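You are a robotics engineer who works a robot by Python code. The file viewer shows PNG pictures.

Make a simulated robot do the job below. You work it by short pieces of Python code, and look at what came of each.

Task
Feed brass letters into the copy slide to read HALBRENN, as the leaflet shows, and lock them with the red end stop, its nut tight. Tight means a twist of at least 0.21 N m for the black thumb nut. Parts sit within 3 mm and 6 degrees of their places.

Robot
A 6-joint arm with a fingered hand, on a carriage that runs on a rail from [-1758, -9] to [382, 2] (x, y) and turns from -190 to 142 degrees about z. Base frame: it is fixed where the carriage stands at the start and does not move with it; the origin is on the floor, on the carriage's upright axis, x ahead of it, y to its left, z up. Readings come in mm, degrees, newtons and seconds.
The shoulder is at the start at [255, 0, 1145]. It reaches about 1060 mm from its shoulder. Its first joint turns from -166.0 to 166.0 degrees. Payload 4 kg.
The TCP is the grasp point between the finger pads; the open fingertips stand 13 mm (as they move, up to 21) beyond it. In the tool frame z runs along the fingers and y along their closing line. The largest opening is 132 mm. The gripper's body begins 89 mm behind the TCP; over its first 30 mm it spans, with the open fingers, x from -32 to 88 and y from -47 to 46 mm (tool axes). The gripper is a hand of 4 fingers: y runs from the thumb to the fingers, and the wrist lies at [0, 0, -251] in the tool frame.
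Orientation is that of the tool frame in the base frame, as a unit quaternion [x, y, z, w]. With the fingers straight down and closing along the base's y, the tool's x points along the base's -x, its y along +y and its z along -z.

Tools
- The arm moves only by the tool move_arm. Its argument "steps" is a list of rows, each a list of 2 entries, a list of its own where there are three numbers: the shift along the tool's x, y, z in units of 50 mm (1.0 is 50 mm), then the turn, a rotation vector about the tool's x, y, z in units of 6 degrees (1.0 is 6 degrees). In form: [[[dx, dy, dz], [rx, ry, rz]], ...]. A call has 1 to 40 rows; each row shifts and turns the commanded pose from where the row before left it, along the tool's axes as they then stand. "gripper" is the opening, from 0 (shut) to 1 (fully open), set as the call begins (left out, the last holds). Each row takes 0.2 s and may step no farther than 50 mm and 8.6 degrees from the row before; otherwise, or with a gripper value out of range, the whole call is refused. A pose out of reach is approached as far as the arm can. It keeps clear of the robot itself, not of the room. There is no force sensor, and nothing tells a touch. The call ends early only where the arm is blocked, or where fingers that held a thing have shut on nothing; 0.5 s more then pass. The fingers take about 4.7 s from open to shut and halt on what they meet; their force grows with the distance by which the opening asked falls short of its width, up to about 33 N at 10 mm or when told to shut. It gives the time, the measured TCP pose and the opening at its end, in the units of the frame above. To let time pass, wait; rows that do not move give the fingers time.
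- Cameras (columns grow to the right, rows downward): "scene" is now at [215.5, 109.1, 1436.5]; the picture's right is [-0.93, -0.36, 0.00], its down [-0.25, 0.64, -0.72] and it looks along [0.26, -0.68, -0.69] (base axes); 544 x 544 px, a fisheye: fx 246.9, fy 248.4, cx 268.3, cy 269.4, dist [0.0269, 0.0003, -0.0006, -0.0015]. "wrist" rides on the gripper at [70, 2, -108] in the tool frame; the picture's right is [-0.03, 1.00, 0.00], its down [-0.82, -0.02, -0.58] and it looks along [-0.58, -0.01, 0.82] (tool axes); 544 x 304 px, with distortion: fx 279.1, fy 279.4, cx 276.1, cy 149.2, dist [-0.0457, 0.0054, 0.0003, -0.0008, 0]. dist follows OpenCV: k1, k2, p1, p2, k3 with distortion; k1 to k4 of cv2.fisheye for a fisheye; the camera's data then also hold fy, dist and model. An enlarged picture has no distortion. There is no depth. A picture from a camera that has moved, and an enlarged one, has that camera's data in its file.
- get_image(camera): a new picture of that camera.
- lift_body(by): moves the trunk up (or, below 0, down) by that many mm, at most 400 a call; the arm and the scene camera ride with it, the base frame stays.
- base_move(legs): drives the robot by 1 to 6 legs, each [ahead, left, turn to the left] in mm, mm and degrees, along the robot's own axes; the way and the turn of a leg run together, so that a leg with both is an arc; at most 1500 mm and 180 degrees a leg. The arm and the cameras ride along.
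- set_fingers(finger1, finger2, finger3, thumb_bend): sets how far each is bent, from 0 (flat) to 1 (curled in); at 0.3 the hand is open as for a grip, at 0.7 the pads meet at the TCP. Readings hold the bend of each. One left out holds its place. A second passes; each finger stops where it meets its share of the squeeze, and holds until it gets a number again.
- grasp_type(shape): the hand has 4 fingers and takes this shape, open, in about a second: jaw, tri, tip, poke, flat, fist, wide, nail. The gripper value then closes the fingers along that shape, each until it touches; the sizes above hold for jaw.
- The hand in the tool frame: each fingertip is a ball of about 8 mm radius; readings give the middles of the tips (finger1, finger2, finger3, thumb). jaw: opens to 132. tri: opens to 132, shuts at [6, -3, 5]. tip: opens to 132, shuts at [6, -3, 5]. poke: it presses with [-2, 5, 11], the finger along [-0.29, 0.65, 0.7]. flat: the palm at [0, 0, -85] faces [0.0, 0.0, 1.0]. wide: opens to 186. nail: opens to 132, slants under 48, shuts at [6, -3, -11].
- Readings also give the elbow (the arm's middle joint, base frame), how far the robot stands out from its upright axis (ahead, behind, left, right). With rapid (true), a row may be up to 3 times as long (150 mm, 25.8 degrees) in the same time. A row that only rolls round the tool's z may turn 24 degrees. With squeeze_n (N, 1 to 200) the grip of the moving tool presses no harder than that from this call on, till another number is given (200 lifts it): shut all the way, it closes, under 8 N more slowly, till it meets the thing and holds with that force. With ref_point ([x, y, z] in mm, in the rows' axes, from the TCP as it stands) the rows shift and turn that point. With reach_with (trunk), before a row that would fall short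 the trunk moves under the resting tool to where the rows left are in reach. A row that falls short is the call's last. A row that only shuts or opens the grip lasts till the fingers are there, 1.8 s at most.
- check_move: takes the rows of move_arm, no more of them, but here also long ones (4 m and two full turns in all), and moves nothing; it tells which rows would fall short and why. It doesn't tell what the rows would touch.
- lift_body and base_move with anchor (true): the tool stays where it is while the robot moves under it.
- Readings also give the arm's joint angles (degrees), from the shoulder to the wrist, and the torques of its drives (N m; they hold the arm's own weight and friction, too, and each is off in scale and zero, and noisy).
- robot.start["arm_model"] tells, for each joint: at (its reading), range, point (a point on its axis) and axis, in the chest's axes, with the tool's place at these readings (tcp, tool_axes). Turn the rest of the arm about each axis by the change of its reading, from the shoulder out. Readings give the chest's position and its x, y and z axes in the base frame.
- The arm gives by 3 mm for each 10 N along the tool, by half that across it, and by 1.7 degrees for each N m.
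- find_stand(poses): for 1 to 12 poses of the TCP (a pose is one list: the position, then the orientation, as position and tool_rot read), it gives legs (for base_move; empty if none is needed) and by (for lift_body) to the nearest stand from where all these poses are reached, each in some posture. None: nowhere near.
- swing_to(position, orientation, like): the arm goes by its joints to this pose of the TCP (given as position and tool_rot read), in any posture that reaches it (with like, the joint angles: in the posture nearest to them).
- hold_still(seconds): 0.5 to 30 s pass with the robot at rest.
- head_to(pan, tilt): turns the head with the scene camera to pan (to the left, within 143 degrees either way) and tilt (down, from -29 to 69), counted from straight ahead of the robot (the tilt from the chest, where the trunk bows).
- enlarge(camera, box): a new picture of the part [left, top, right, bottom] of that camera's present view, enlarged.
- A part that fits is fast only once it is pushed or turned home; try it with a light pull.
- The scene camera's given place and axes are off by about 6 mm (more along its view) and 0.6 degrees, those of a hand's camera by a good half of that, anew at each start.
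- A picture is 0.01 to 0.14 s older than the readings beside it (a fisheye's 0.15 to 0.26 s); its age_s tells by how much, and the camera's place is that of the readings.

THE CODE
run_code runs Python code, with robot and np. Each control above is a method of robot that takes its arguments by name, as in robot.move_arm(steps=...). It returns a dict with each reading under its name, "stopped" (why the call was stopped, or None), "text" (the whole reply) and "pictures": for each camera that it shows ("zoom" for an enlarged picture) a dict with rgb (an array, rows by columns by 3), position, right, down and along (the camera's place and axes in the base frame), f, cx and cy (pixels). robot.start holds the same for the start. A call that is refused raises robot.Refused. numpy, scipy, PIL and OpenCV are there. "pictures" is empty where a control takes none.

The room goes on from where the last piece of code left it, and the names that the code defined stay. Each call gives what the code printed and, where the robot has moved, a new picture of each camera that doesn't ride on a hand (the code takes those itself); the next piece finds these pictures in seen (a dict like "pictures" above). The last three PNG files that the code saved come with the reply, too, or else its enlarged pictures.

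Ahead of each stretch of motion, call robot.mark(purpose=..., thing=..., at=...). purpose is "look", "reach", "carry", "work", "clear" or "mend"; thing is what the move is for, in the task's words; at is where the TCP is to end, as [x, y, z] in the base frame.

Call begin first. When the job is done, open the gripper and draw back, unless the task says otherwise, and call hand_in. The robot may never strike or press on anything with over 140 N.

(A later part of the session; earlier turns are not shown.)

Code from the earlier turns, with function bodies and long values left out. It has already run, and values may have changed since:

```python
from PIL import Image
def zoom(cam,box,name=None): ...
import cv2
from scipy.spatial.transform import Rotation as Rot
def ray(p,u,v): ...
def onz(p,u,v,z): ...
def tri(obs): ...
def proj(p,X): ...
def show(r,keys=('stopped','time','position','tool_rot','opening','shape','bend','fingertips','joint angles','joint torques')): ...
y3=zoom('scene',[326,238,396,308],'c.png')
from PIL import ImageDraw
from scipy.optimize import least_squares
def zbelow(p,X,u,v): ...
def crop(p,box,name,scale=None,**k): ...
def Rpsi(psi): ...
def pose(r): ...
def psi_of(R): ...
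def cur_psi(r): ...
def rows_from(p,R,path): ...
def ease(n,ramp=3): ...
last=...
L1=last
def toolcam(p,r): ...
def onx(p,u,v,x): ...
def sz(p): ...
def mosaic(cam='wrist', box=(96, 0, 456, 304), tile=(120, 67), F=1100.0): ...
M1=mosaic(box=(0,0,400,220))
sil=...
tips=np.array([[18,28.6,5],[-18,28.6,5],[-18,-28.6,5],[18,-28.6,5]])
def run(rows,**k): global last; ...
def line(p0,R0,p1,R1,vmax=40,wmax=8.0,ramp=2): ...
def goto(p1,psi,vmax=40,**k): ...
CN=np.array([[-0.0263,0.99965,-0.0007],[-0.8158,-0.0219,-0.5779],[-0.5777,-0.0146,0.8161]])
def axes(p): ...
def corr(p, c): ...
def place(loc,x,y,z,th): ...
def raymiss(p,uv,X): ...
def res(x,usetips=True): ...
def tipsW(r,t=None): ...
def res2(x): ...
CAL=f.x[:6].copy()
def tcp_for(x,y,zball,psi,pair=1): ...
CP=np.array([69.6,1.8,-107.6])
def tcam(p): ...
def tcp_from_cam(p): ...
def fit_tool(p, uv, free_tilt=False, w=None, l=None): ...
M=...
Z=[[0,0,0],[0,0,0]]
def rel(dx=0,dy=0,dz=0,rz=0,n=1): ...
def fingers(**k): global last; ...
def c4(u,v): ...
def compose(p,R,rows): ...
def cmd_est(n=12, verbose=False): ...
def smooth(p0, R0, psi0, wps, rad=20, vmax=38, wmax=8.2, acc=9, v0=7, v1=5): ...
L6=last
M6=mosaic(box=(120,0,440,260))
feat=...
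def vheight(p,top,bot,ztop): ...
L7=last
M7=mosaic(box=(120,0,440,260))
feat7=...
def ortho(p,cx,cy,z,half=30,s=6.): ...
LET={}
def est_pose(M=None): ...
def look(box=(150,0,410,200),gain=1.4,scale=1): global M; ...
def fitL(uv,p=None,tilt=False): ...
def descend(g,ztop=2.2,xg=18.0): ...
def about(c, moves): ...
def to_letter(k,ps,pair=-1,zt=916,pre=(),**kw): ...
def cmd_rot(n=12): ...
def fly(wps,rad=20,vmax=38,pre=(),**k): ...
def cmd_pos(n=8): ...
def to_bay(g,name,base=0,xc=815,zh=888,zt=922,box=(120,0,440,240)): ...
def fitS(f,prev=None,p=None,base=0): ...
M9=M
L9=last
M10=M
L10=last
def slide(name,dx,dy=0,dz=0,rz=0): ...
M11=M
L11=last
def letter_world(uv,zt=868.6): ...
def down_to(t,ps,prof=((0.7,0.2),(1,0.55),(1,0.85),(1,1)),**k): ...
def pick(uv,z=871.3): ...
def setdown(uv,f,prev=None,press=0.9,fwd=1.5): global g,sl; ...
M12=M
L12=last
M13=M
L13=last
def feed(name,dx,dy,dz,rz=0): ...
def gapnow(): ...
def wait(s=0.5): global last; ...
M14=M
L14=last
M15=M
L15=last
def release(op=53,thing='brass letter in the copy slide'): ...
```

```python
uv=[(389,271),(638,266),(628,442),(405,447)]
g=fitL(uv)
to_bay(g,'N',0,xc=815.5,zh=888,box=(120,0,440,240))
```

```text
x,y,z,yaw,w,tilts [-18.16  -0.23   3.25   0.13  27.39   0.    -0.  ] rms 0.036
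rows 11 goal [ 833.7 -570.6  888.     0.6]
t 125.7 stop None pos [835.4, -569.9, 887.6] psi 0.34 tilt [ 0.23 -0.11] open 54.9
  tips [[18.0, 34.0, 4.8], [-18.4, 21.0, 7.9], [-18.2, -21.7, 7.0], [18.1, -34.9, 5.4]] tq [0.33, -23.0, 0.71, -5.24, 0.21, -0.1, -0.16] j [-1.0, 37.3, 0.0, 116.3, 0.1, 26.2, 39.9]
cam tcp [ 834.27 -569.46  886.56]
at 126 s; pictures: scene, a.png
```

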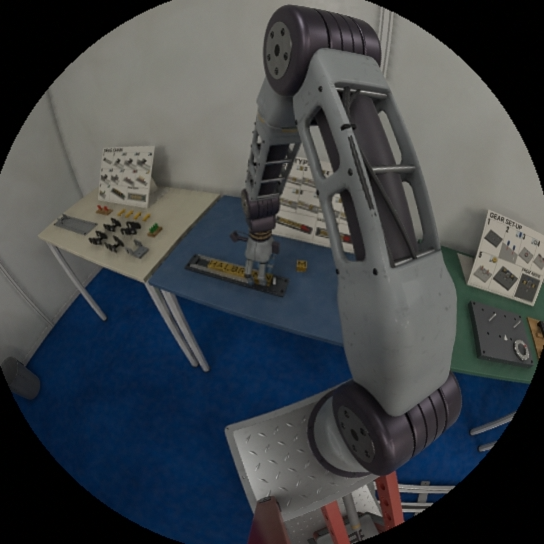

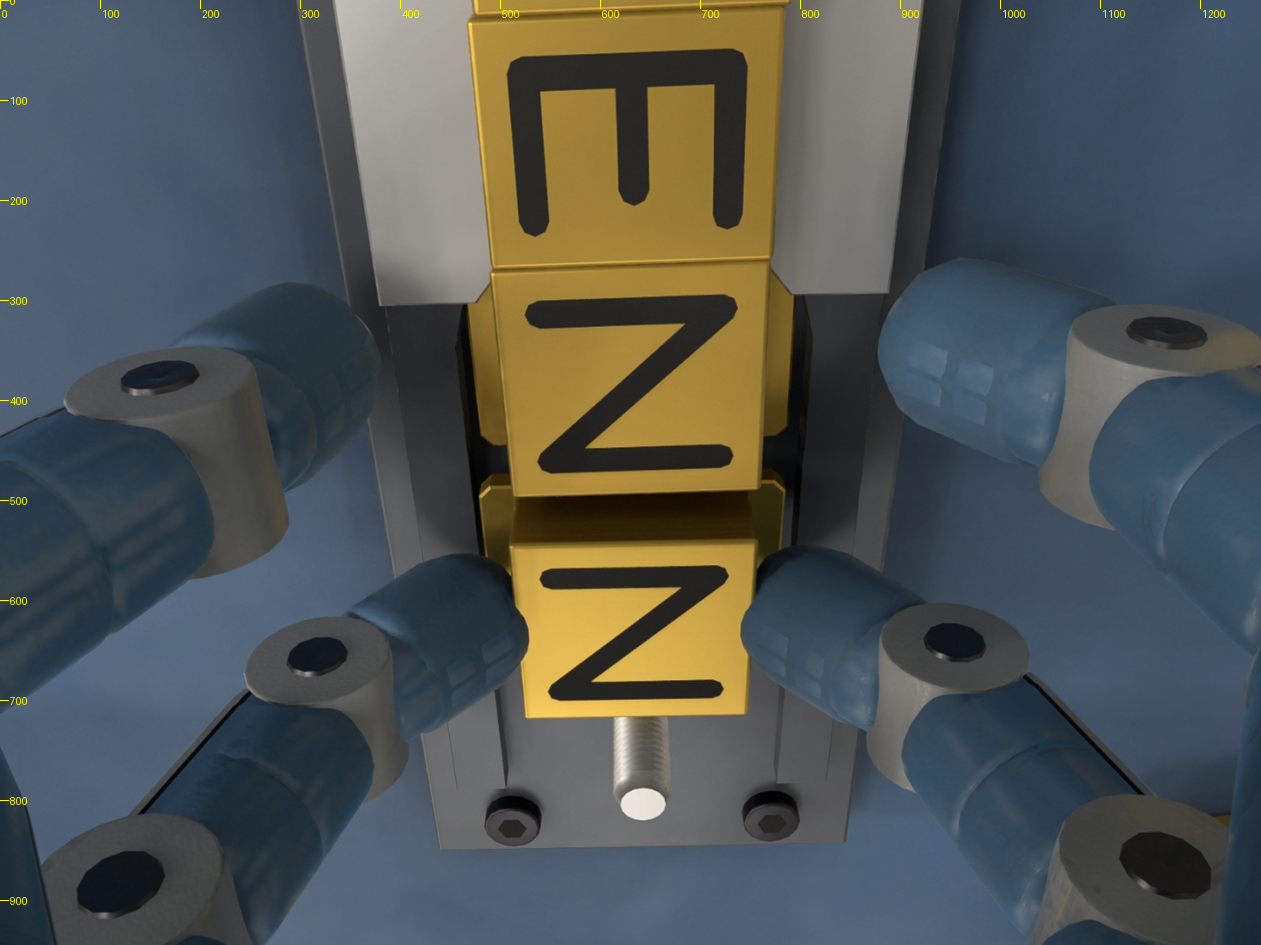

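```python
M16=M;L16=last
uv=[(509,545),(756,539),(746,713),(526,718)]
g=fitL(uv);gt=fitL(uv,tilt=True)
sl=fitS({'ro_f':(380,306),'ro_b':(889,293),'sc_f':(512,828),'sc_b':(772,824),'pl_f':(441,849),'pl_b':(846,842)},prev=[(513,496),(760,489)])
cp=cmd_pos();ep=est_pose(M)[0];print(cp,ep)
dy=sl[1]-g[1]-0.3*(ep[1]-cp[1]); dz=cp[2]-(877.35+g[2]); print(dy,dz,sl[2]-15.9-g[2])
if abs(dy)<1.6 and abs(sl[3]-g[3])<1 and 4<dz<8:
    feed('N',867.8-cp[0],dy,dz,(sl[3]-g[3])*0.7)
    look(box=(150,0,410,264))
```

```text
x,y,z,yaw,w,tilts [-18.67  -0.09   4.68  -0.04  27.24   0.     0.  ] rms 0.014
x,y,z,yaw,w,tilts [-18.68  -0.08   4.68   0.01  27.39   0.16   0.39] rms 0.001
slide mouth x,y,floor z,yaw,prev x,y [ 19.67   0.67  24.42  -0.05 -20.24  -0.16] rms 0.094
  mouth world [ 854.6  -570.25  862.73]
[ 833.79 -570.7   888.06] [ 834.84 -569.68  887.08]
0.45437406391106133 6.026610503219558 3.8417325518999714
t 127.8 stop None pos [866.5, -570.9, 881.8] psi 0.46 tilt [ 0.   -0.11] open 54.9
  tips [[18.0, 34.0, 4.8], [-18.4, 21.0, 7.9], [-18.2, -21.7, 7.0], [18.1, -34.9, 5.4]] tq [-2.23, -23.59, -0.15, -7.71, 0.53, -0.68, 0.02] j [-3.7, 39.6, 0.0, 112.1, -0.1, 28.2, 42.8]
cam tcp [ 866.99 -571.17  882.07]
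at 128 s; pictures: scene, a.png
```

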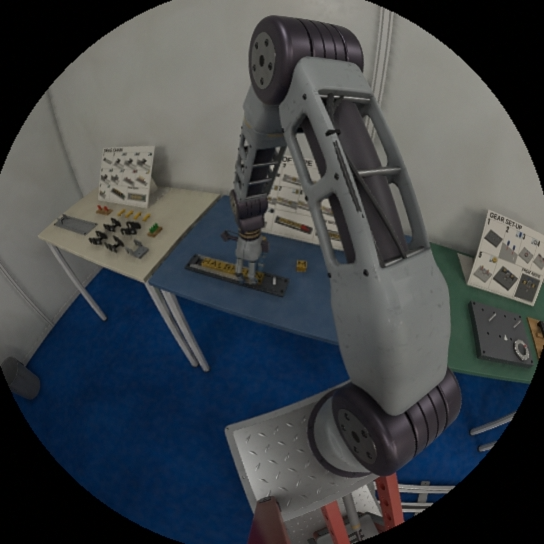

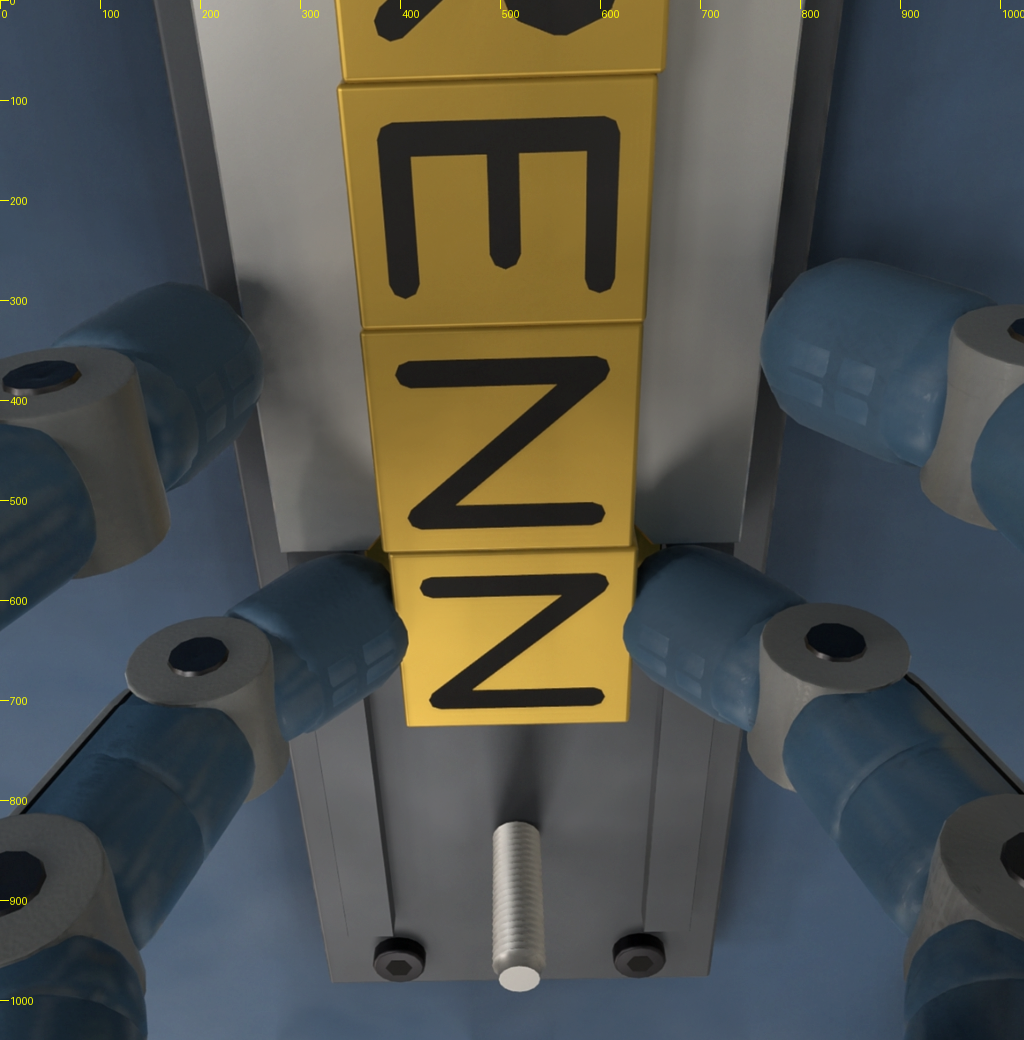

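```python
M17=M;L17=last
sl=fitS({'ro_f':(281,552),'ro_b':(740,542),'sc_f':(399,967),'sc_b':(639,963),'pl_f':(332,982),'pl_b':(709,975)},prev=[(408,726),(628,720)])
e1=zoom('scene',[183,246,223,286]); crop(e1,sz(e1),'b.png',scale=2,gain=2.0)
```

```text
slide mouth x,y,floor z,yaw,prev x,y [-11.2   -0.61  19.97  -0.04 -21.87   0.48] rms 0.121
  mouth world [ 855.56 -570.55  861.95]
at 128 s; pictures: b.png
```

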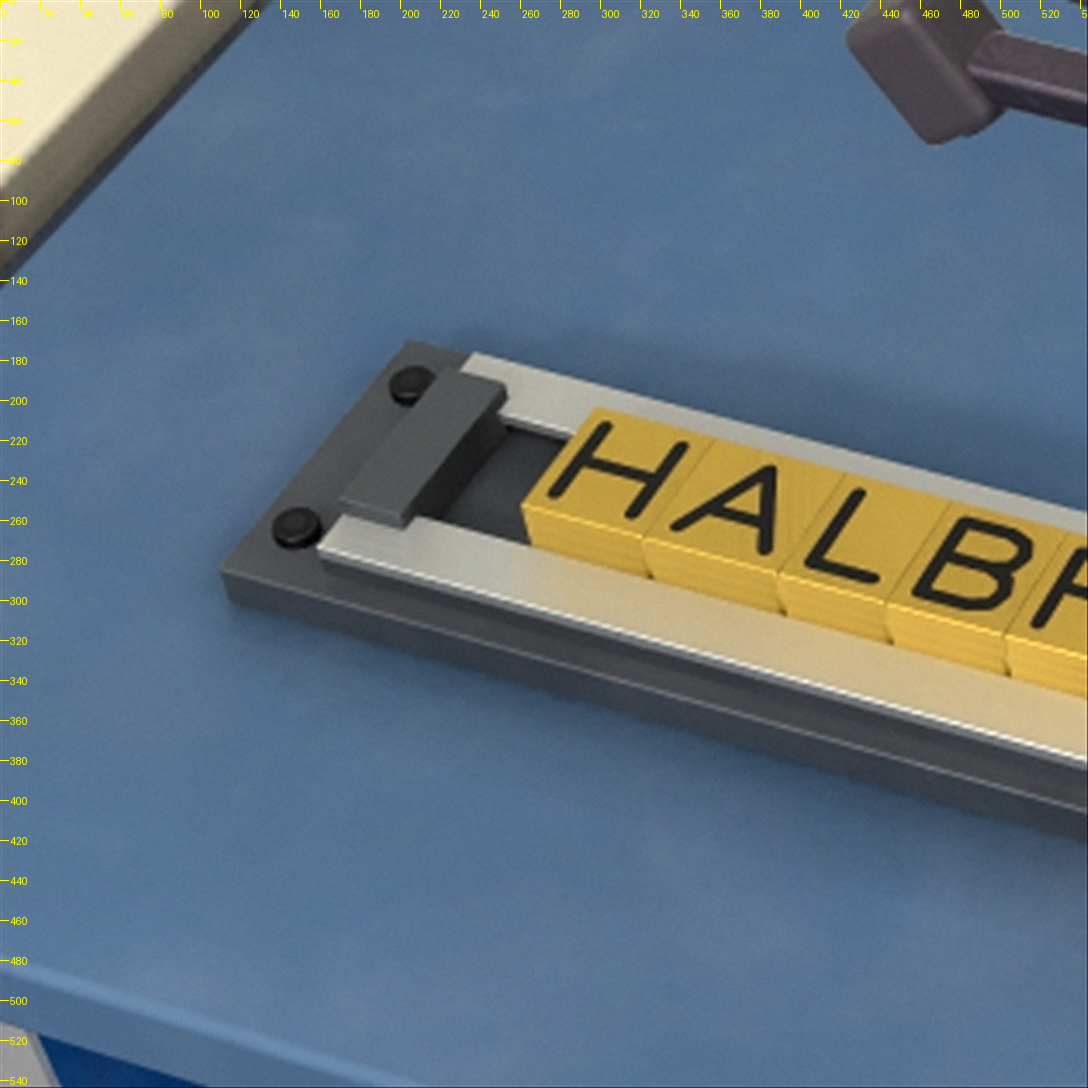

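```python
print(onz(e1,521/2,505/2,876.5),onz(e1,593/2,407/2,876.5))
for z in (871,873): print(onz(e1,401/2,514/2,z),onz(e1,505/2,383/2,z))
print(onz(e1,403/2,528/2,868),onz(e1,530/2,545/2,868))
```

```text
[1041.03 -559.73  876.5 ] [1041.83 -589.09  876.5 ]
[1065.93 -554.2   871.  ] [1066.22 -594.26  871.  ]
[1064.43 -552.58  873.  ] [1064.72 -592.5   873.  ]
[1065.71 -553.33  868.  ] [1039.65 -557.5   868.  ]
at 128 s; pictures: none, as the robot has not moved
```

```python
robot.mark(purpose='reach',thing='line of brass letters',at=[840.5,-570.5,882])
fingers(finger1=0.49,thumb_bend=0.49,finger2=0.58,finger3=0.58)
if gapnow()>32:
    run(rel(-5,-0.3)+rel(-9,-0.3)+rel(-9)+rel(-4.5))
    fingers(finger2=0.69,finger3=0.69)
look(box=(150,0,410,264))
```

```text
t 129.1 stop None pos [867.9, -570.9, 884.2] open 70.2 bend [0.49, 0.57, 0.59, 0.49] 
  tips [[17.9, 42.9, 4.8], [-17.9, 29.0, 7.1], [-18.5, -25.2, 7.2], [18.2, -42.3, 5.1]] tq [-0.3, -24.2, 0.33, -5.76, 0.17, -0.1, -0.08]
t 130.3 stop None pos [840.0, -570.4, 882.3] psi 0.46 tilt [ 0.23 -0.11] open 70.2
  tips [[17.9, 42.9, 4.8], [-17.6, 28.7, 5.0], [-18.3, -29.2, 4.5], [18.2, -42.3, 5.1]] tq [-0.5, -23.66, -0.13, -5.67, 0.06, -0.18, 0.04] j [-1.5, 38.2, 0.0, 115.5, 0.1, 26.1, 40.5]
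t 131.5 stop None pos [840.1, -570.4, 882.3] open 70.2 bend [0.49, 0.69, 0.69, 0.49] 
  tips [[17.9, 42.9, 4.8], [-17.8, 9.1, 5.9], [-17.2, -10.5, 6.0], [18.2, -42.3, 5.1]] tq [-0.03, -23.32, 0.29, -5.52, 0.17, -0.09, -0.11]
cam tcp [ 841.08 -568.89  882.71]
at 131 s; pictures: scene, a.png
```

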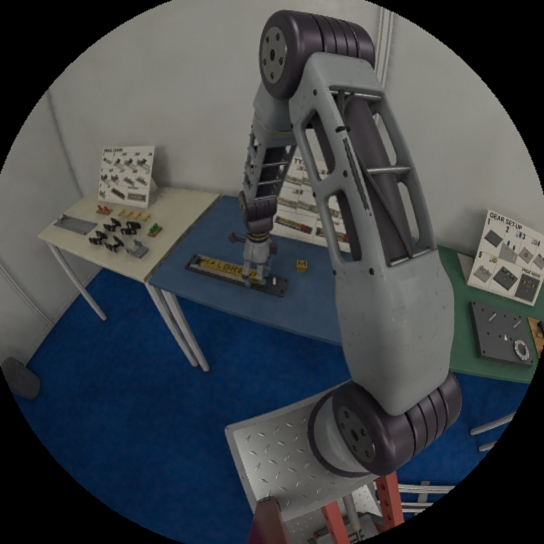

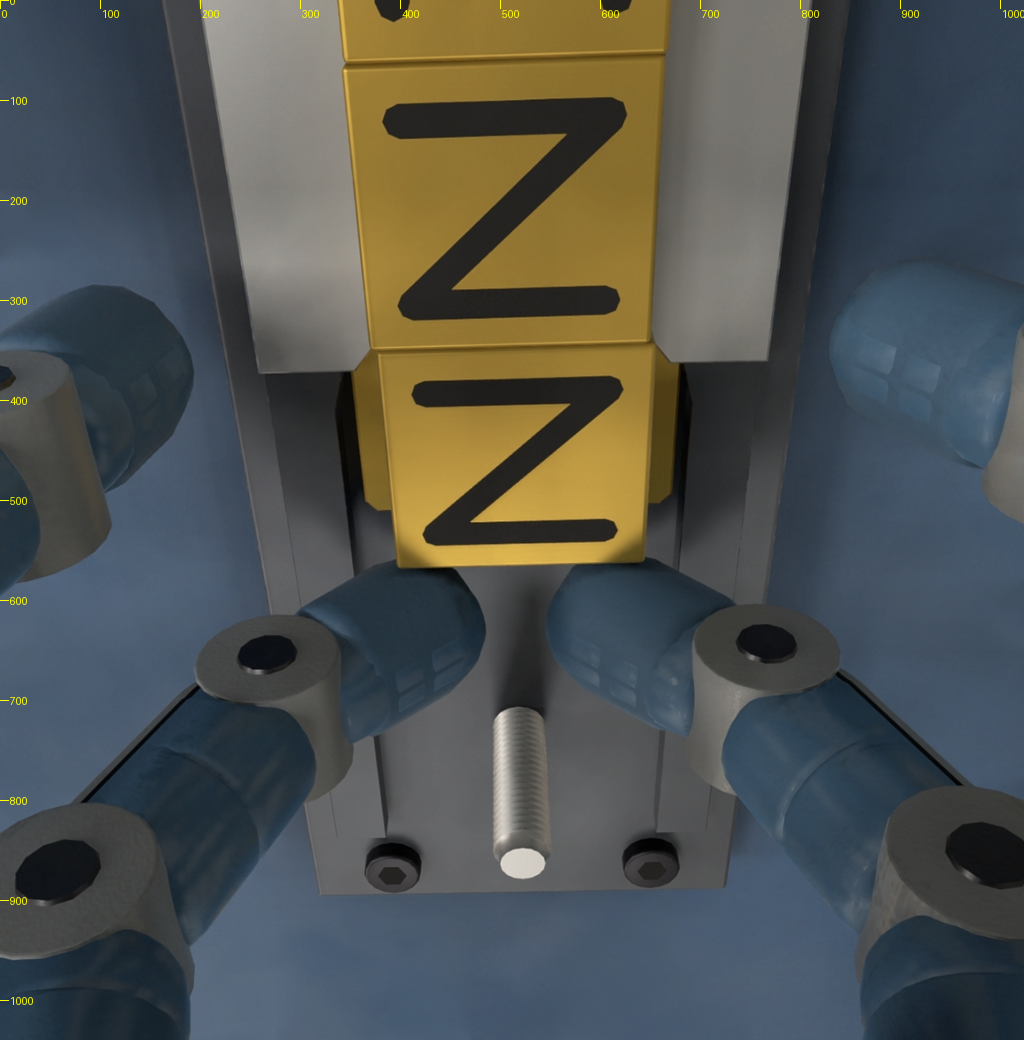

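```python
M18=M;L18=last
sl=fitS({'ro_f':(259,374),'ro_b':(768,361),'sc_f':(392,876),'sc_b':(651,871),'pl_f':(320,895),'pl_b':(726,887)},prev=[(398,568),(644,561)])
robot.mark(purpose='work',thing='line of brass letters',at=[868.5,-570.5,880.3])
run(about([0,0,0],[(1,0,2,0),(4,0,2,0),(9,0,2,0),(14,0,2,0),(19,0,2,0),(23,0,2,0),(26,0,2,0),(27.7,0,2,0),(28.5,0,2,0)]))
look(box=(150,0,410,264))
e2=zoom('scene',[183,246,223,286]); crop(e2,[80,150,400,330],'b.png',scale=3,gain=2.0)
print(cmd_pos())
```

```text
slide mouth x,y,floor z,yaw,prev x,y [ 13.34   0.17  19.87  -0.04 -21.12   0.44] rms 0.122
  mouth world [ 853.98 -569.74  862.66]
t 133.7 stop None pos [868.2, -569.1, 880.1] psi 0.34 tilt [ 0.   -0.11] open 70.2
  tips [[17.9, 42.9, 4.8], [-18.1, 9.8, 5.5], [-18.3, -8.4, 5.1], [18.2, -42.3, 5.1]] tq [-2.92, -25.69, 0.01, -7.62, 0.92, -0.86, -0.05] j [-4.0, 39.9, 0.0, 112.3, -0.1, 27.8, 43.1]
cam tcp [ 867.24 -567.56  880.08]
[ 868.85 -569.8   879.94]
at 134 s; pictures: scene, a.png, b.png
```

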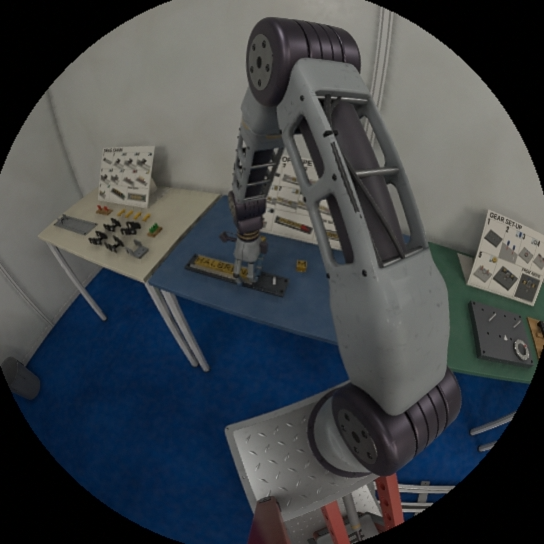

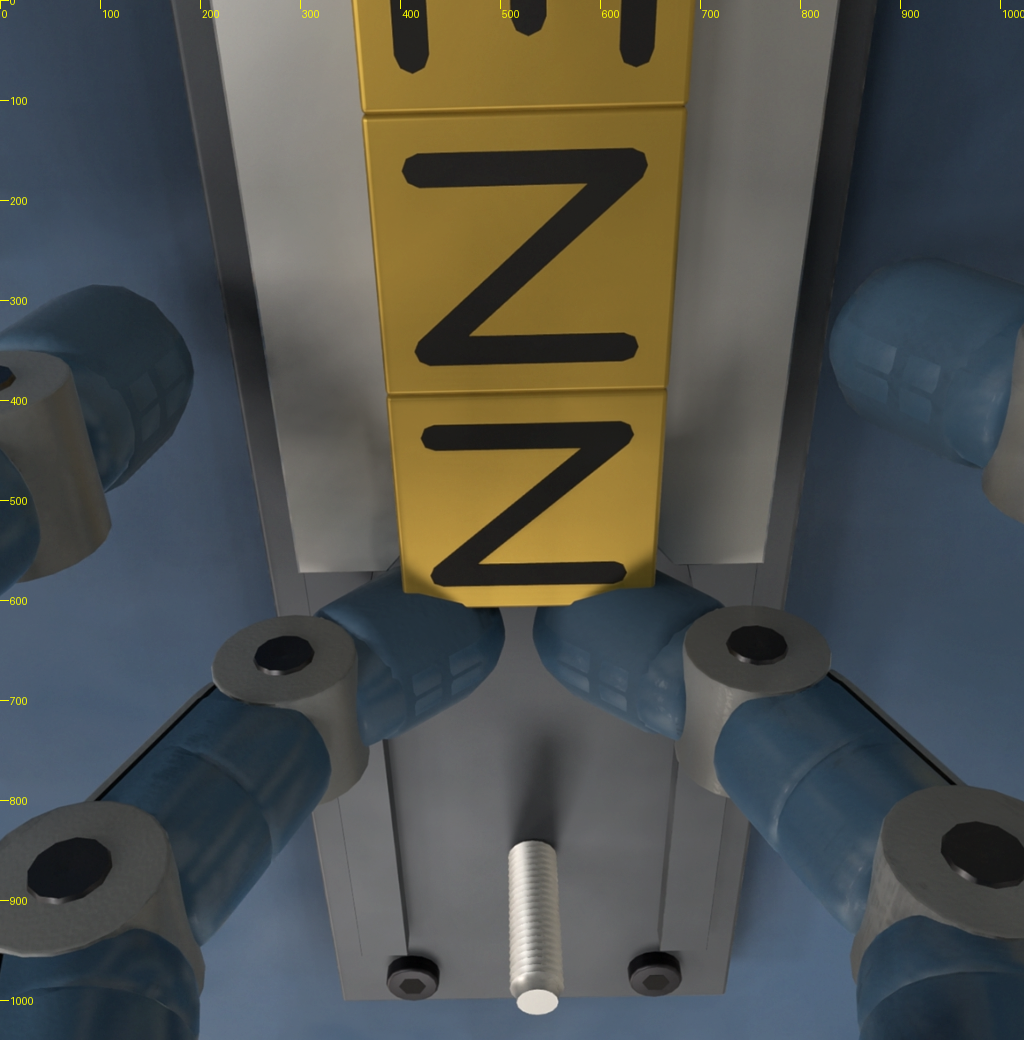

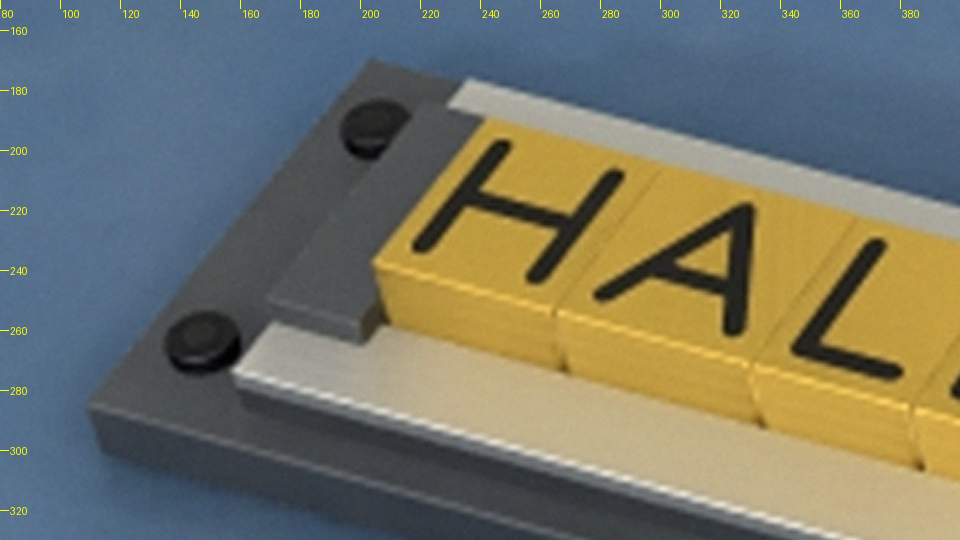

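```python
M19=M;L19=last
sl=fitS({'ro_f':(299,573),'ro_b':(763,562),'sc_f':(413,987),'sc_b':(656,981),'pl_f':(344,1000),'pl_b':(725,993)},prev=[(404,608),(654,603)])
print(onz(e2,80+373/3,150+261/3,876.5),onz(e2,80+485/3,150+117/3,876.5),onz(e2,80+385/3,150+325/3,868),onz(e2,80+362/3,150+342/3,868))
crop(e2,[185,225,235,275],'b.png',scale=14,gain=2.0,grid=10)
```

```text
slide mouth x,y,floor z,yaw,prev x,y [-12.25   1.85  16.8   -0.1    0.68  -0.33] rms 0.16
  mouth world [ 855.48 -570.29  863.29]
[1066.13 -560.21  876.5 ] [1066.74 -589.45  876.5 ] [1064.61 -557.19  868.  ] [1065.77 -553.41  868.  ]
at 134 s; pictures: b.png
```

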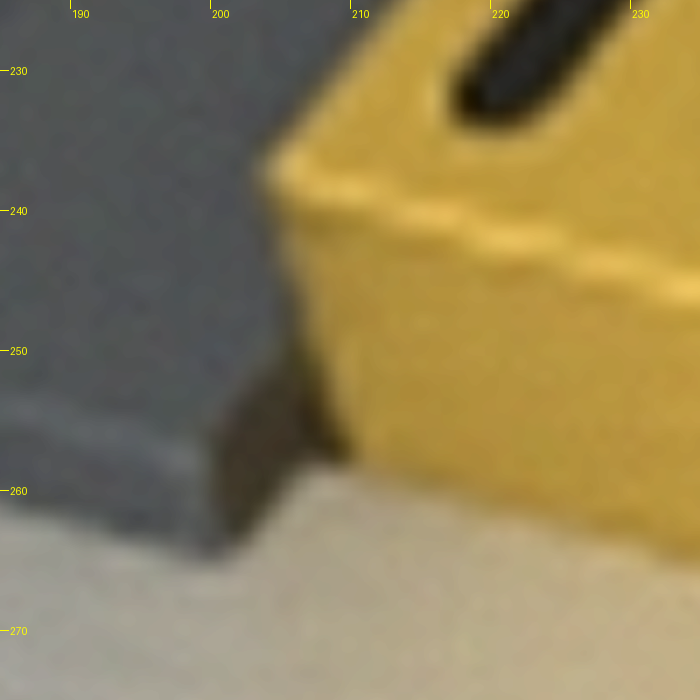

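```python
fitS({'ro_f':(259,374),'ro_b':(768,361),'sc_f':(392,876),'sc_b':(651,871),'pl_f':(320,895),'pl_b':(726,887)},prev=[(372,349),(651,342)],p=M18)
fitS({'ro_f':(299,573),'ro_b':(763,562),'sc_f':(413,987),'sc_b':(656,981),'pl_f':(344,1000),'pl_b':(725,993)},prev=[(387,394),(668,387)],p=M19)
run(rel(2,0.5,0,n=2))
look(box=(150,0,410,264))
e3=zoom('scene',[183,246,223,286]); crop(e3,[185,225,235,275],'b.png',scale=14,gain=2.0,grid=10)
def shift(a,b,box):
    l,t,r,bb=box
    A=cv2.cvtColor(a['rgb'],cv2.COLOR_RGB2GRAY).astype(np.float32);B=cv2.cvtColor(b['rgb'],cv2.COLOR_RGB2GRAY).astype(np.float32)
    W=np.array([[1,0,l],[0,1,t]],np.float32)
    c,W=cv2.findTransformECC(A[t:bb,l:r],B,W,cv2.MOTION_TRANSLATION);return W[:,2]-[l,t],c
print(shift(e2,e3,(220,200,380,255)),shift(e2,e3,(110,240,185,300)))
```

```text
slide mouth x,y,floor z,yaw,prev x,y [13.33  0.15 19.89 -0.05  6.44 -0.09] rms 0.11
  mouth world [ 867.99 -569.08  861.53]
slide mouth x,y,floor z,yaw,prev x,y [-12.32   1.85  16.87  -0.1   28.36  -0.19] rms 0.13
  mouth world [ 855.41 -570.3   863.22]
t 134.4 stop None pos [868.2, -569.7, 880.2] psi 0.34 tilt [-0.11 -0.  ] open 70.2
  tips [[17.9, 42.9, 4.8], [-18.6, 8.7, 4.8], [-17.2, -9.7, 6.6], [18.2, -42.3, 5.1]] tq [-4.6, -26.11, 0.48, -9.67, 1.37, -1.66, -0.04] j [-4.0, 40.0, 0.0, 112.0, -0.2, 28.1, 43.2]
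cam tcp [ 869.49 -567.52  879.77]
(array([0.01, 0.02]), 0.9993936210341265) (array([ 0.04, -0.01]), 0.9995219539824847)
at 134 s; pictures: scene, a.png, b.png
```

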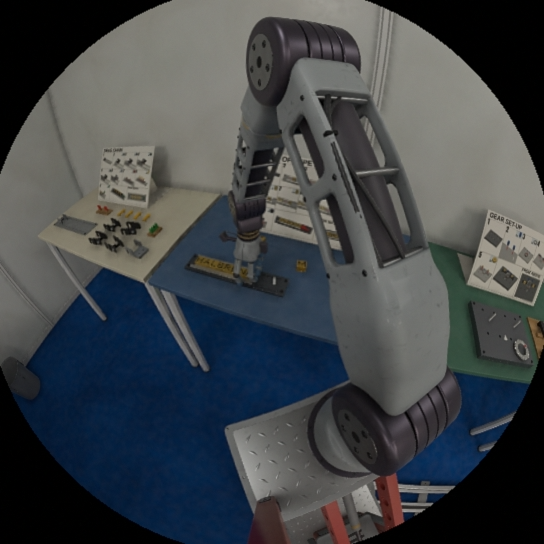

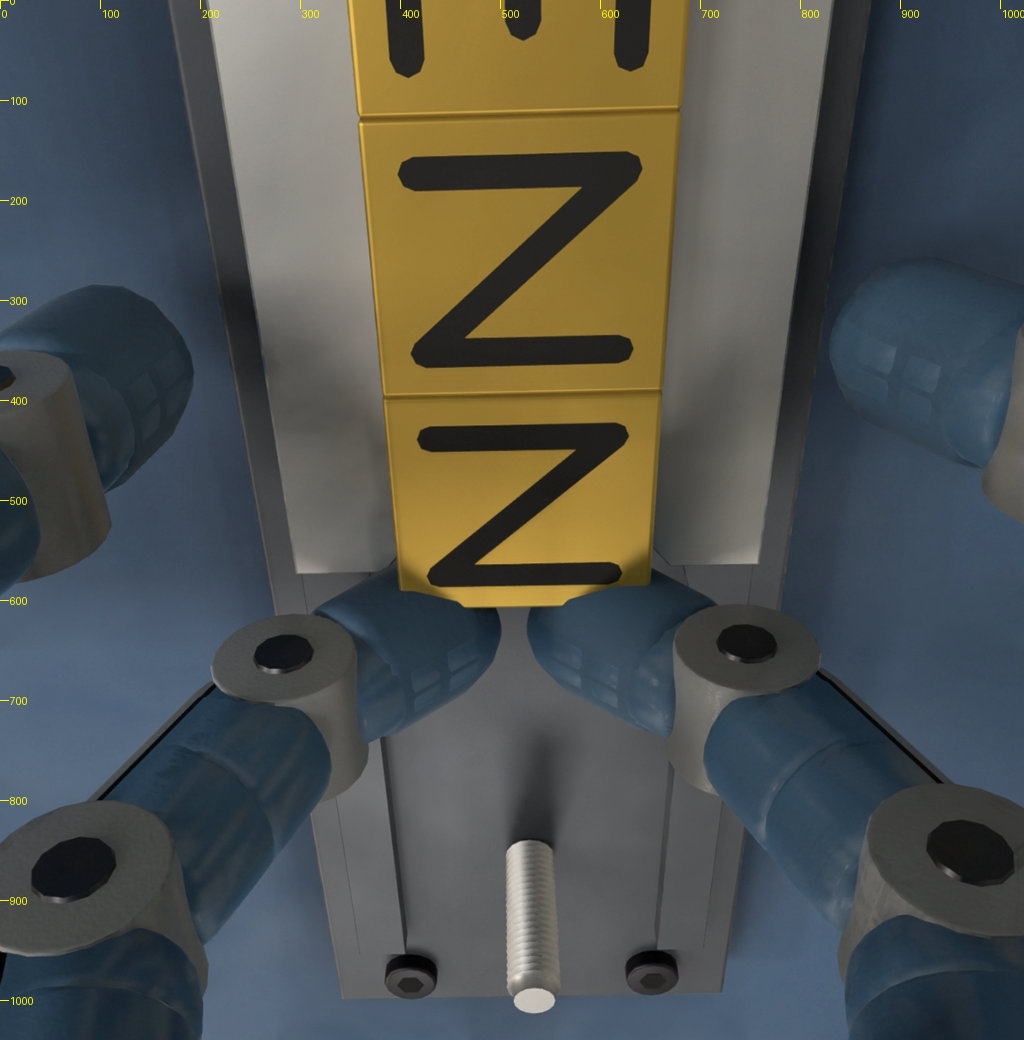

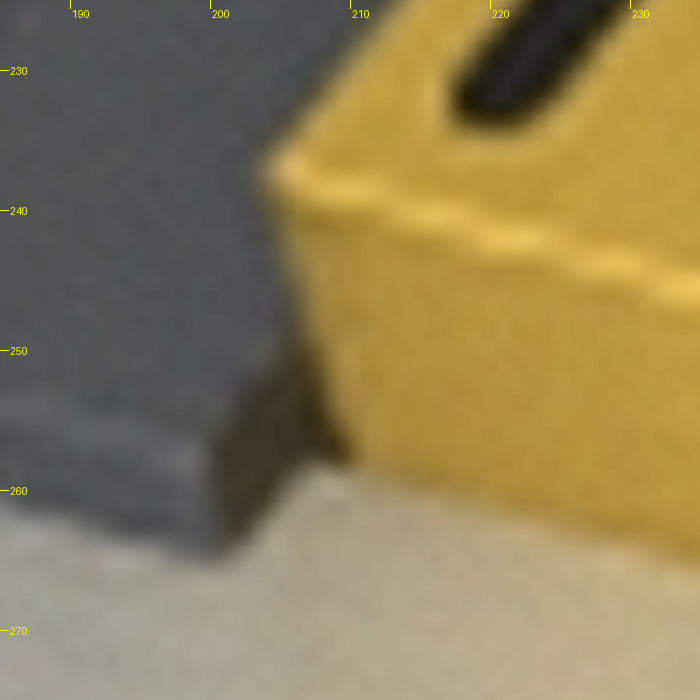

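```python
def ortho2(p,x0,x1,y0,y1,z,s=6.):
    X,Y=np.meshgrid(np.arange(x1,x0,-1/s),np.arange(y0,y1,1/s))
    uv=proj(p,np.c_[X.ravel(),Y.ravel(),np.full(X.size,z)]).astype(np.float32)
    im=cv2.remap(p['rgb'],uv[:,0].reshape(X.shape),uv[:,1].reshape(X.shape),cv2.INTER_CUBIC)
    I=Image.fromarray(np.clip(im*1.8,0,255).astype(np.uint8));d=ImageDraw.Draw(I)
    for x in range(int(np.ceil(x0/10))*10,int(x1),10): d.line([((x1-x)*s,0),((x1-x)*s,10)],fill='cyan');d.text(((x1-x)*s+2,10),str(x),fill='cyan')
    return np.array(I)
e4=zoom('scene',[185,235,265,300])
Image.fromarray(np.vstack([ortho2(p,840,1080,-600,-550,876.5) for p in(e1,e3,e4)])).save('a.png')
fitS({'ro_f':(281,552),'ro_b':(740,542),'sc_f':(399,967),'sc_b':(639,963),'pl_f':(332,982),'pl_b':(709,975)},prev=[(384,552),(633,547)],p=M17)
for Mx,zz,pts in((M17,19.97-15.9,[(343,85),(362,331),(384,552),(408,726)]),(M19,16.8-15.9,[(363,115),(387,394),(404,608)])):
    print([round(onz(tcam(Mx),*a,zz)[0],2) for a in pts])
```

```text
slide mouth x,y,floor z,yaw,prev x,y [-11.15  -0.64  19.93  -0.05   5.5   -0.13] rms 0.116
  mouth world [ 856.44 -569.9   861.21]
[np.float64(45.32), np.float64(21.74), np.float64(-5.64), np.float64(-33.19)]
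[np.float64(43.36), np.float64(16.06), np.float64(-11.56)]
at 134 s; pictures: a.png
```

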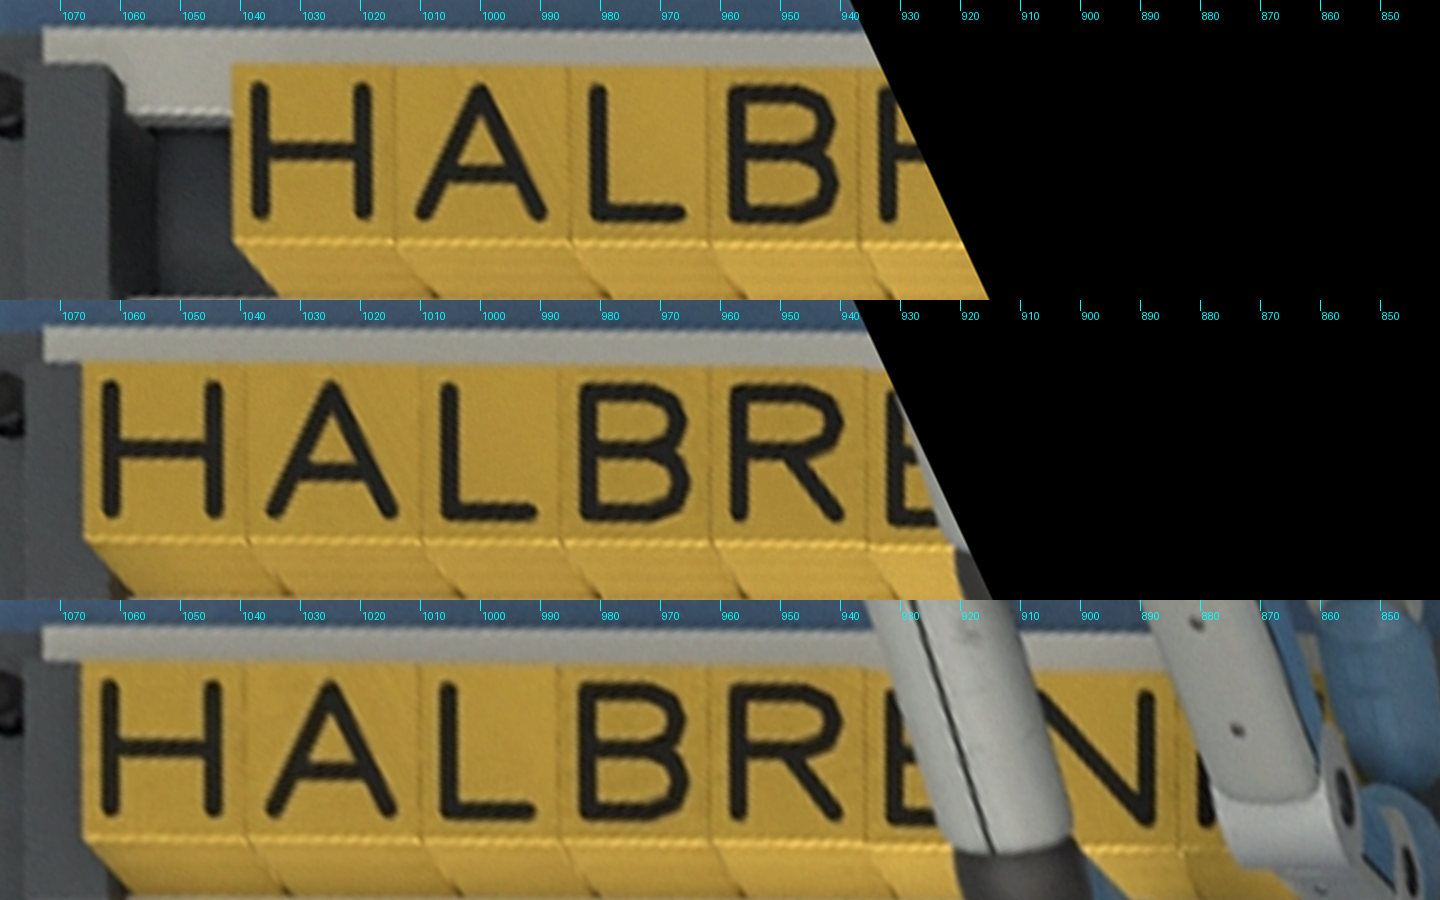

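```python
OBS=[(M6,L6,{k:feat[k] for k in('ro_f','ro_b','pl_f','pl_b','sc_f','sc_b','stud','rc_f','rc_b')}),
(M7,L7,{k:feat7[k] for k in('ro_f','ro_b','pl_f','pl_b','sc_f','sc_b','stud','rc_f','rc_b')}),
(M9,L9,{'sc_b':(431,72),'sc_f':(818,61),'ro_b':(451,694),'ro_f':(827,686),'stud':(632,413),'we_b':(441,172),'we_f':(812,161)}),
(M10,L10,{'sc_b':(315,80),'sc_f':(720,68),'ro_b':(335,718),'ro_f':(723,711),'stud':(525,437),'we_b':(326,184),'we_f':(712,172)}),
(M11,L11,{'stud':(507,130)}),
(M12,L12,{'ro_f':(382,315),'ro_b':(877,302),'sc_f':(512,824),'sc_b':(765,819),'pl_f':(441,844),'pl_b':(839,837),'stud':(638,799)}),
(M13,L13,{'ro_f':(256,360),'sc_f':(391,868),'sc_b':(651,864),'pl_f':(317,887),'pl_b':(727,881),'stud':(521,855)}),
(M14,L14,{'ro_f':(373,299),'ro_b':(877,290),'sc_f':(502,821),'sc_b':(759,818),'pl_f':(431,842),'pl_b':(833,836),'stud':(631,795)}),
(M15,L15,{'ro_f':(290,563),'ro_b':(748,554),'sc_f':(405,975),'sc_b':(645,970),'pl_f':(338,990),'pl_b':(714,983),'stud':(527,988)}),
(M16,L16,{'ro_f':(380,306),'ro_b':(889,293),'sc_f':(512,828),'sc_b':(772,824),'pl_f':(441,849),'pl_b':(846,842),'stud':(643,804)}),
(M17,L17,{'ro_f':(281,552),'ro_b':(740,542),'sc_f':(399,967),'sc_b':(639,963),'pl_f':(332,982),'pl_b':(709,975),'stud':(519,979)}),
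(M18,L18,{'ro_f':(259,374),'ro_b':(768,361),'sc_f':(392,876),'sc_b':(651,871),'pl_f':(320,895),'pl_b':(726,887),'stud':(523,863)}),
(M19,L19,{'ro_f':(299,573),'ro_b':(763,562),'sc_f':(413,987),'sc_b':(656,981),'pl_f':(344,1000),'pl_b':(725,993),'stud':(537.5,1002)}),
(M1,L1,{'pl_b':(562.4,136),'sc_b':(574.5,238.5),'ro_b':(173.6,451.6),'we_b':(525.8,272)})]
names=['ro_f','ro_b','pl_f','pl_b','sc_f','sc_b','stud','rc_f','rc_b','we_f','we_b']
X0=np.array([[854,-541,869],[854,-600,869],[753,-535,862],[753,-605,862],[762,-549,865],[762,-592,865],[793,-570,889],[858,-555,869],[858,-585,869],[773,-548,866],[773,-592,866]],float)
POS=[]
for Mx,Lx,o in OBS:
    p,R=pose(Lx);q,Q=tcp_from_cam(Mx);POS.append(((p+q)/2,Rot.concatenate([R,Q]).mean()))
def tcam2(p,c):
    q=dict(p); q['position']=CP.copy(); q['right'],q['down'],q['along']=CN; return corr(q,c)
def rba(x):
    c=x[:6];X=X0+x[6:6+33].reshape(-1,3);V=x[39:].reshape(-1,6);out=[]
    for (Mx,Lx,o),(p,R),v in zip(OBS,POS,V):
        T=tcam2(Mx,c);Rr=Rot.from_rotvec(np.radians(v[3:]))*R
        P=Rr.inv().apply(np.array([X[names.index(k)] for k in o])-p-v[:3])
        out+=list(((proj(T,P)-np.array(list(o.values())))/1.0).ravel())
    out+=list((V/[.55,.55,.55,.1,.1,.1]).ravel())+list(c[:3]/4)+list(c[3:]/0.35)
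    T=tcam2(M1,c)
    for i,P in sil.items():
        for uv in P:
            o,d=ray(T,*uv); o=o-tips[i]; S=np.array([8/8.6,1,1]); o=o*S;d=d*S;d/=np.linalg.norm(d)
            out.append((np.linalg.norm(o-(o@d)*d)-8)/0.8)
    return np.array(out)
ba=least_squares(rba,np.r_[CAL,np.zeros(33+6*len(OBS))])
sd=np.sqrt(np.diag(np.linalg.inv(ba.jac.T@ba.jac)))
print('cal',ba.x[:6],sd[:6],'old',CAL,'rms',np.std(ba.fun))
XS=dict(zip(names,X0+ba.x[6:39].reshape(-1,3)))
for k in names: print(k,XS[k])
print(ba.x[39:].reshape(-1,6))
```

```text
cal [-4.81 -1.57  2.28  0.4  -0.17  0.22] [0.43 0.33 0.71 0.12 0.12 0.15] old [-4.43 -2.24  3.1   0.17  0.05  0.03] rms 0.44919464414872023
ro_f [ 853.54 -540.85  867.61]
ro_b [ 853.66 -600.21  867.64]
pl_f [ 752.53 -535.44  860.12]
pl_b [ 752.41 -606.26  859.88]
sc_f [ 760.98 -548.92  863.37]
sc_b [ 761.03 -592.46  863.31]
stud [ 791.66 -570.63  888.05]
rc_f [ 856.97 -554.98  866.72]
rc_b [ 856.62 -586.27  864.22]
we_f [ 773.12 -548.26  860.53]
we_b [ 772.08 -592.5   864.31]
[[ 0.47  0.23  0.98 -0.01  0.   -0.03]
 [ 0.27  0.74  0.62  0.04 -0.01 -0.01]
 [ 0.36  0.21 -0.4   0.02  0.01 -0.03]
 [-0.09 -0.1   0.84 -0.03 -0.05 -0.01]
 [-0.29  0.03 -0.08 -0.   -0.   -0.  ]
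 [ 0.07 -0.1   0.32 -0.01  0.03 -0.02]
 [ 0.07  0.26 -0.38  0.01  0.01 -0.01]
 [ 0.12 -0.39 -0.45  0.01 -0.    0.04]
 [ 0.09 -0.13 -0.11 -0.02 -0.04  0.06]
 [-0.2   0.02 -0.21  0.04  0.03  0.03]
 [-0.76  0.16  0.23  0.02  0.03  0.  ]
 [ 0.51 -0.46 -0.26 -0.03 -0.01 -0.  ]
 [-0.41  0.01 -0.82 -0.02 -0.06  0.01]
 [-0.22 -0.49 -0.3  -0.02  0.06 -0.06]]
at 134 s; pictures: none, as the robot has not moved
```

```python
CAL_old=CAL.copy(); CAL=ba.x[:6].copy(); LL=29.7
R_=np.array([onz(y3,*uv,865.2) for uv in [(325,275),(493,293),(509,356),(337,336),(466,319)]])[:,:2]+[-4.5,-3.3]
cs=R_[:4].mean(0); v=R_[0]+R_[3]-R_[1]-R_[2]; ths=np.degrees(np.arctan2(v[1],v[0]))+0.6; print(cs,ths,R_[4])
robot.mark(purpose='reach',thing='red end stop',at=[float(cs[0]),float(cs[1]),866])
fly([(863,None,883,None),(858,None,918,None),(cs[0],cs[1],918,ths),(cs[0],cs[1],890,ths)],rad=[4,18,12],gripper=56/132)
look(box=(120,0,440,240))
s=zoom('scene',[180,225,300,315]); crop(s,sz(s),'b.png',scale=1.8,gain=1.9)
```

```text
[ 457.36 -703.61] 11.083543270238454 [ 435.32 -708.38]
rows 18 goal [ 457.4 -703.6  890.    11.1]
t 138.4 stop None pos [456.7, -705.3, 891.4] psi 11.36 tilt [0.11 0.01] open 55.8
  tips [[17.0, 36.5, 6.3], [-17.5, 36.2, 5.1], [-17.6, -35.8, 5.8], [18.6, -35.5, 5.4]] tq [-0.67, -24.11, 0.1, -5.84, 0.1, -0.18, 0.03] j [46.0, 38.5, 0.0, 112.3, 0.3, 29.3, -18.2]
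cam tcp [ 457.74 -705.66  891.63]
at 138 s; pictures: scene, a.png, b.png
```

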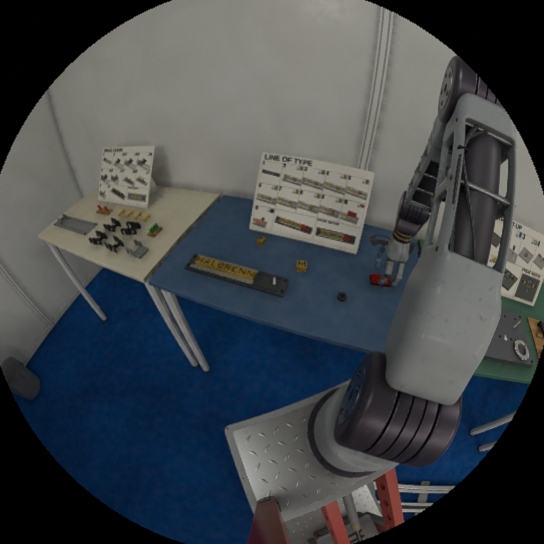

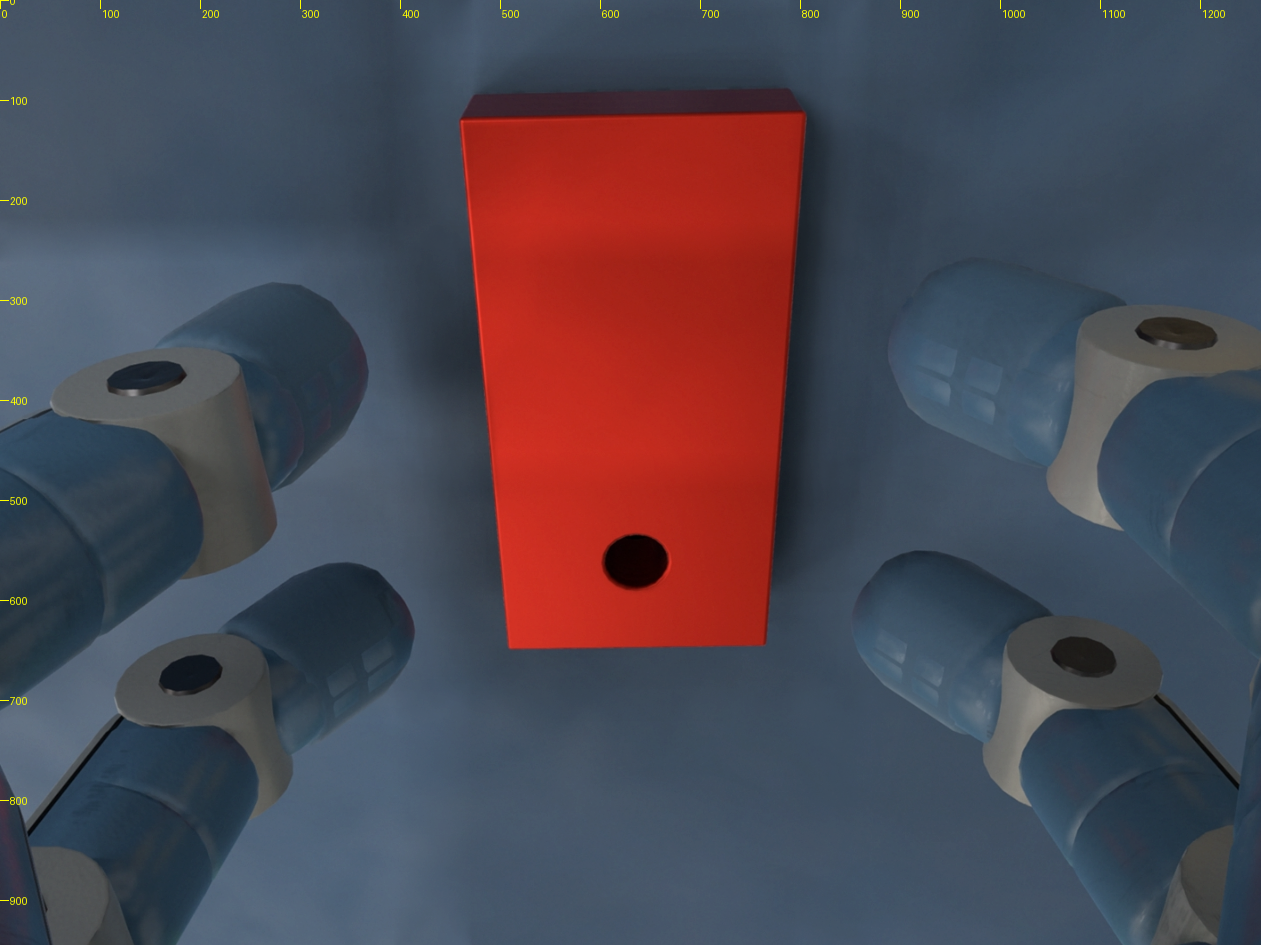

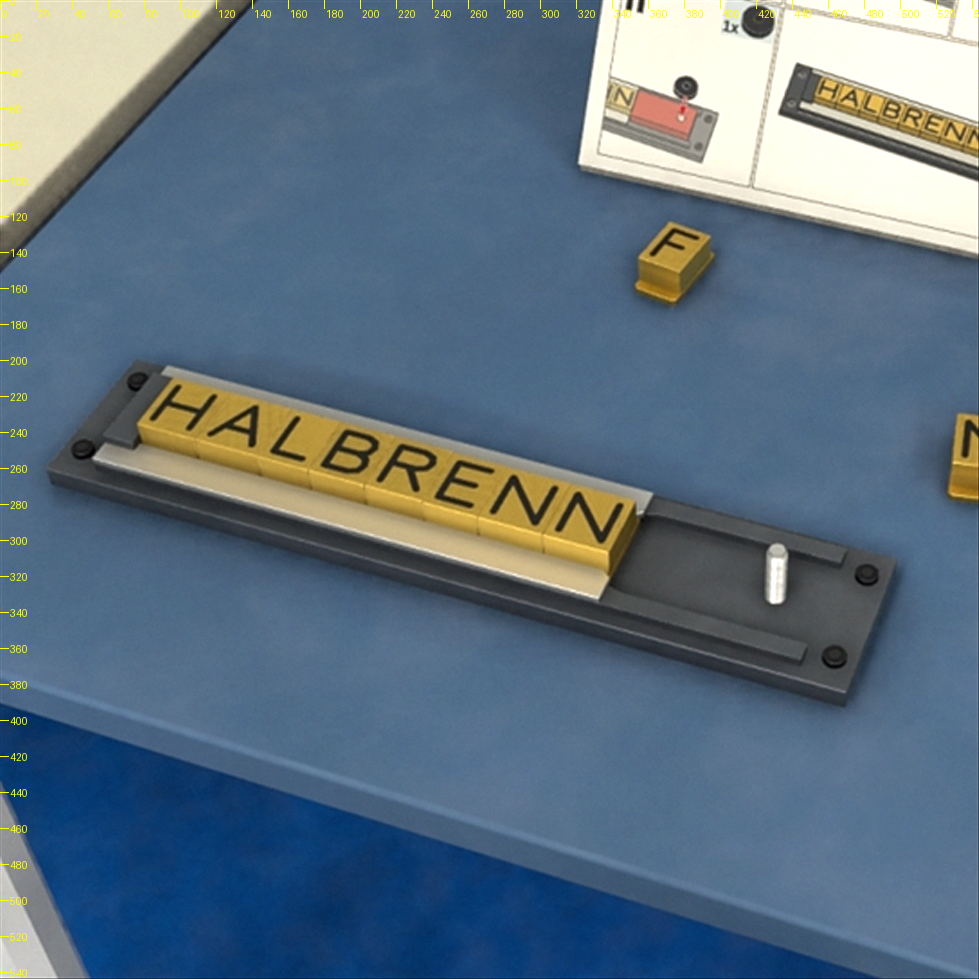

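```python
M20=M;L20=last
uvS=[(460,120),(806,111),(766,645),(509,649)]
for z in (863,864.5):
    c,th=letter_world(uvS,z)
T=tcam(M);p,R=est_pose(M);zt=p[2]-864
print([onz(T,*a,zt) for a in [(635.5,561.5),(602,562),(669,561),(635,534),(636,589)]])
X=onz(T,633,115,zt)
print('thick',least_squares(lambda h:proj(T,X+[0,0,h[0]])[0]-[632,91],[10.]).x)
print('scene thick',vheight(y3,(509,356),(499,374),865),vheight(y3,(337,336),(329,353),865))
```

```text
centre [ 456.23 -706.59] th 10.79 w 76.77 l 39.55
centre [ 456.95 -706.44] th 10.79 w 75.91 l 39.11
[array([-23.24,   0.48,  27.52]), array([-23.17,  -4.37,  27.52]), array([-23.3 ,   5.33,  27.52]), array([-18.54,   0.51,  27.52]), array([-28.1 ,   0.45,  27.52])]
thick [13.46]
scene thick 12.38 11.87
at 138 s; pictures: none, as the robot has not moved
```

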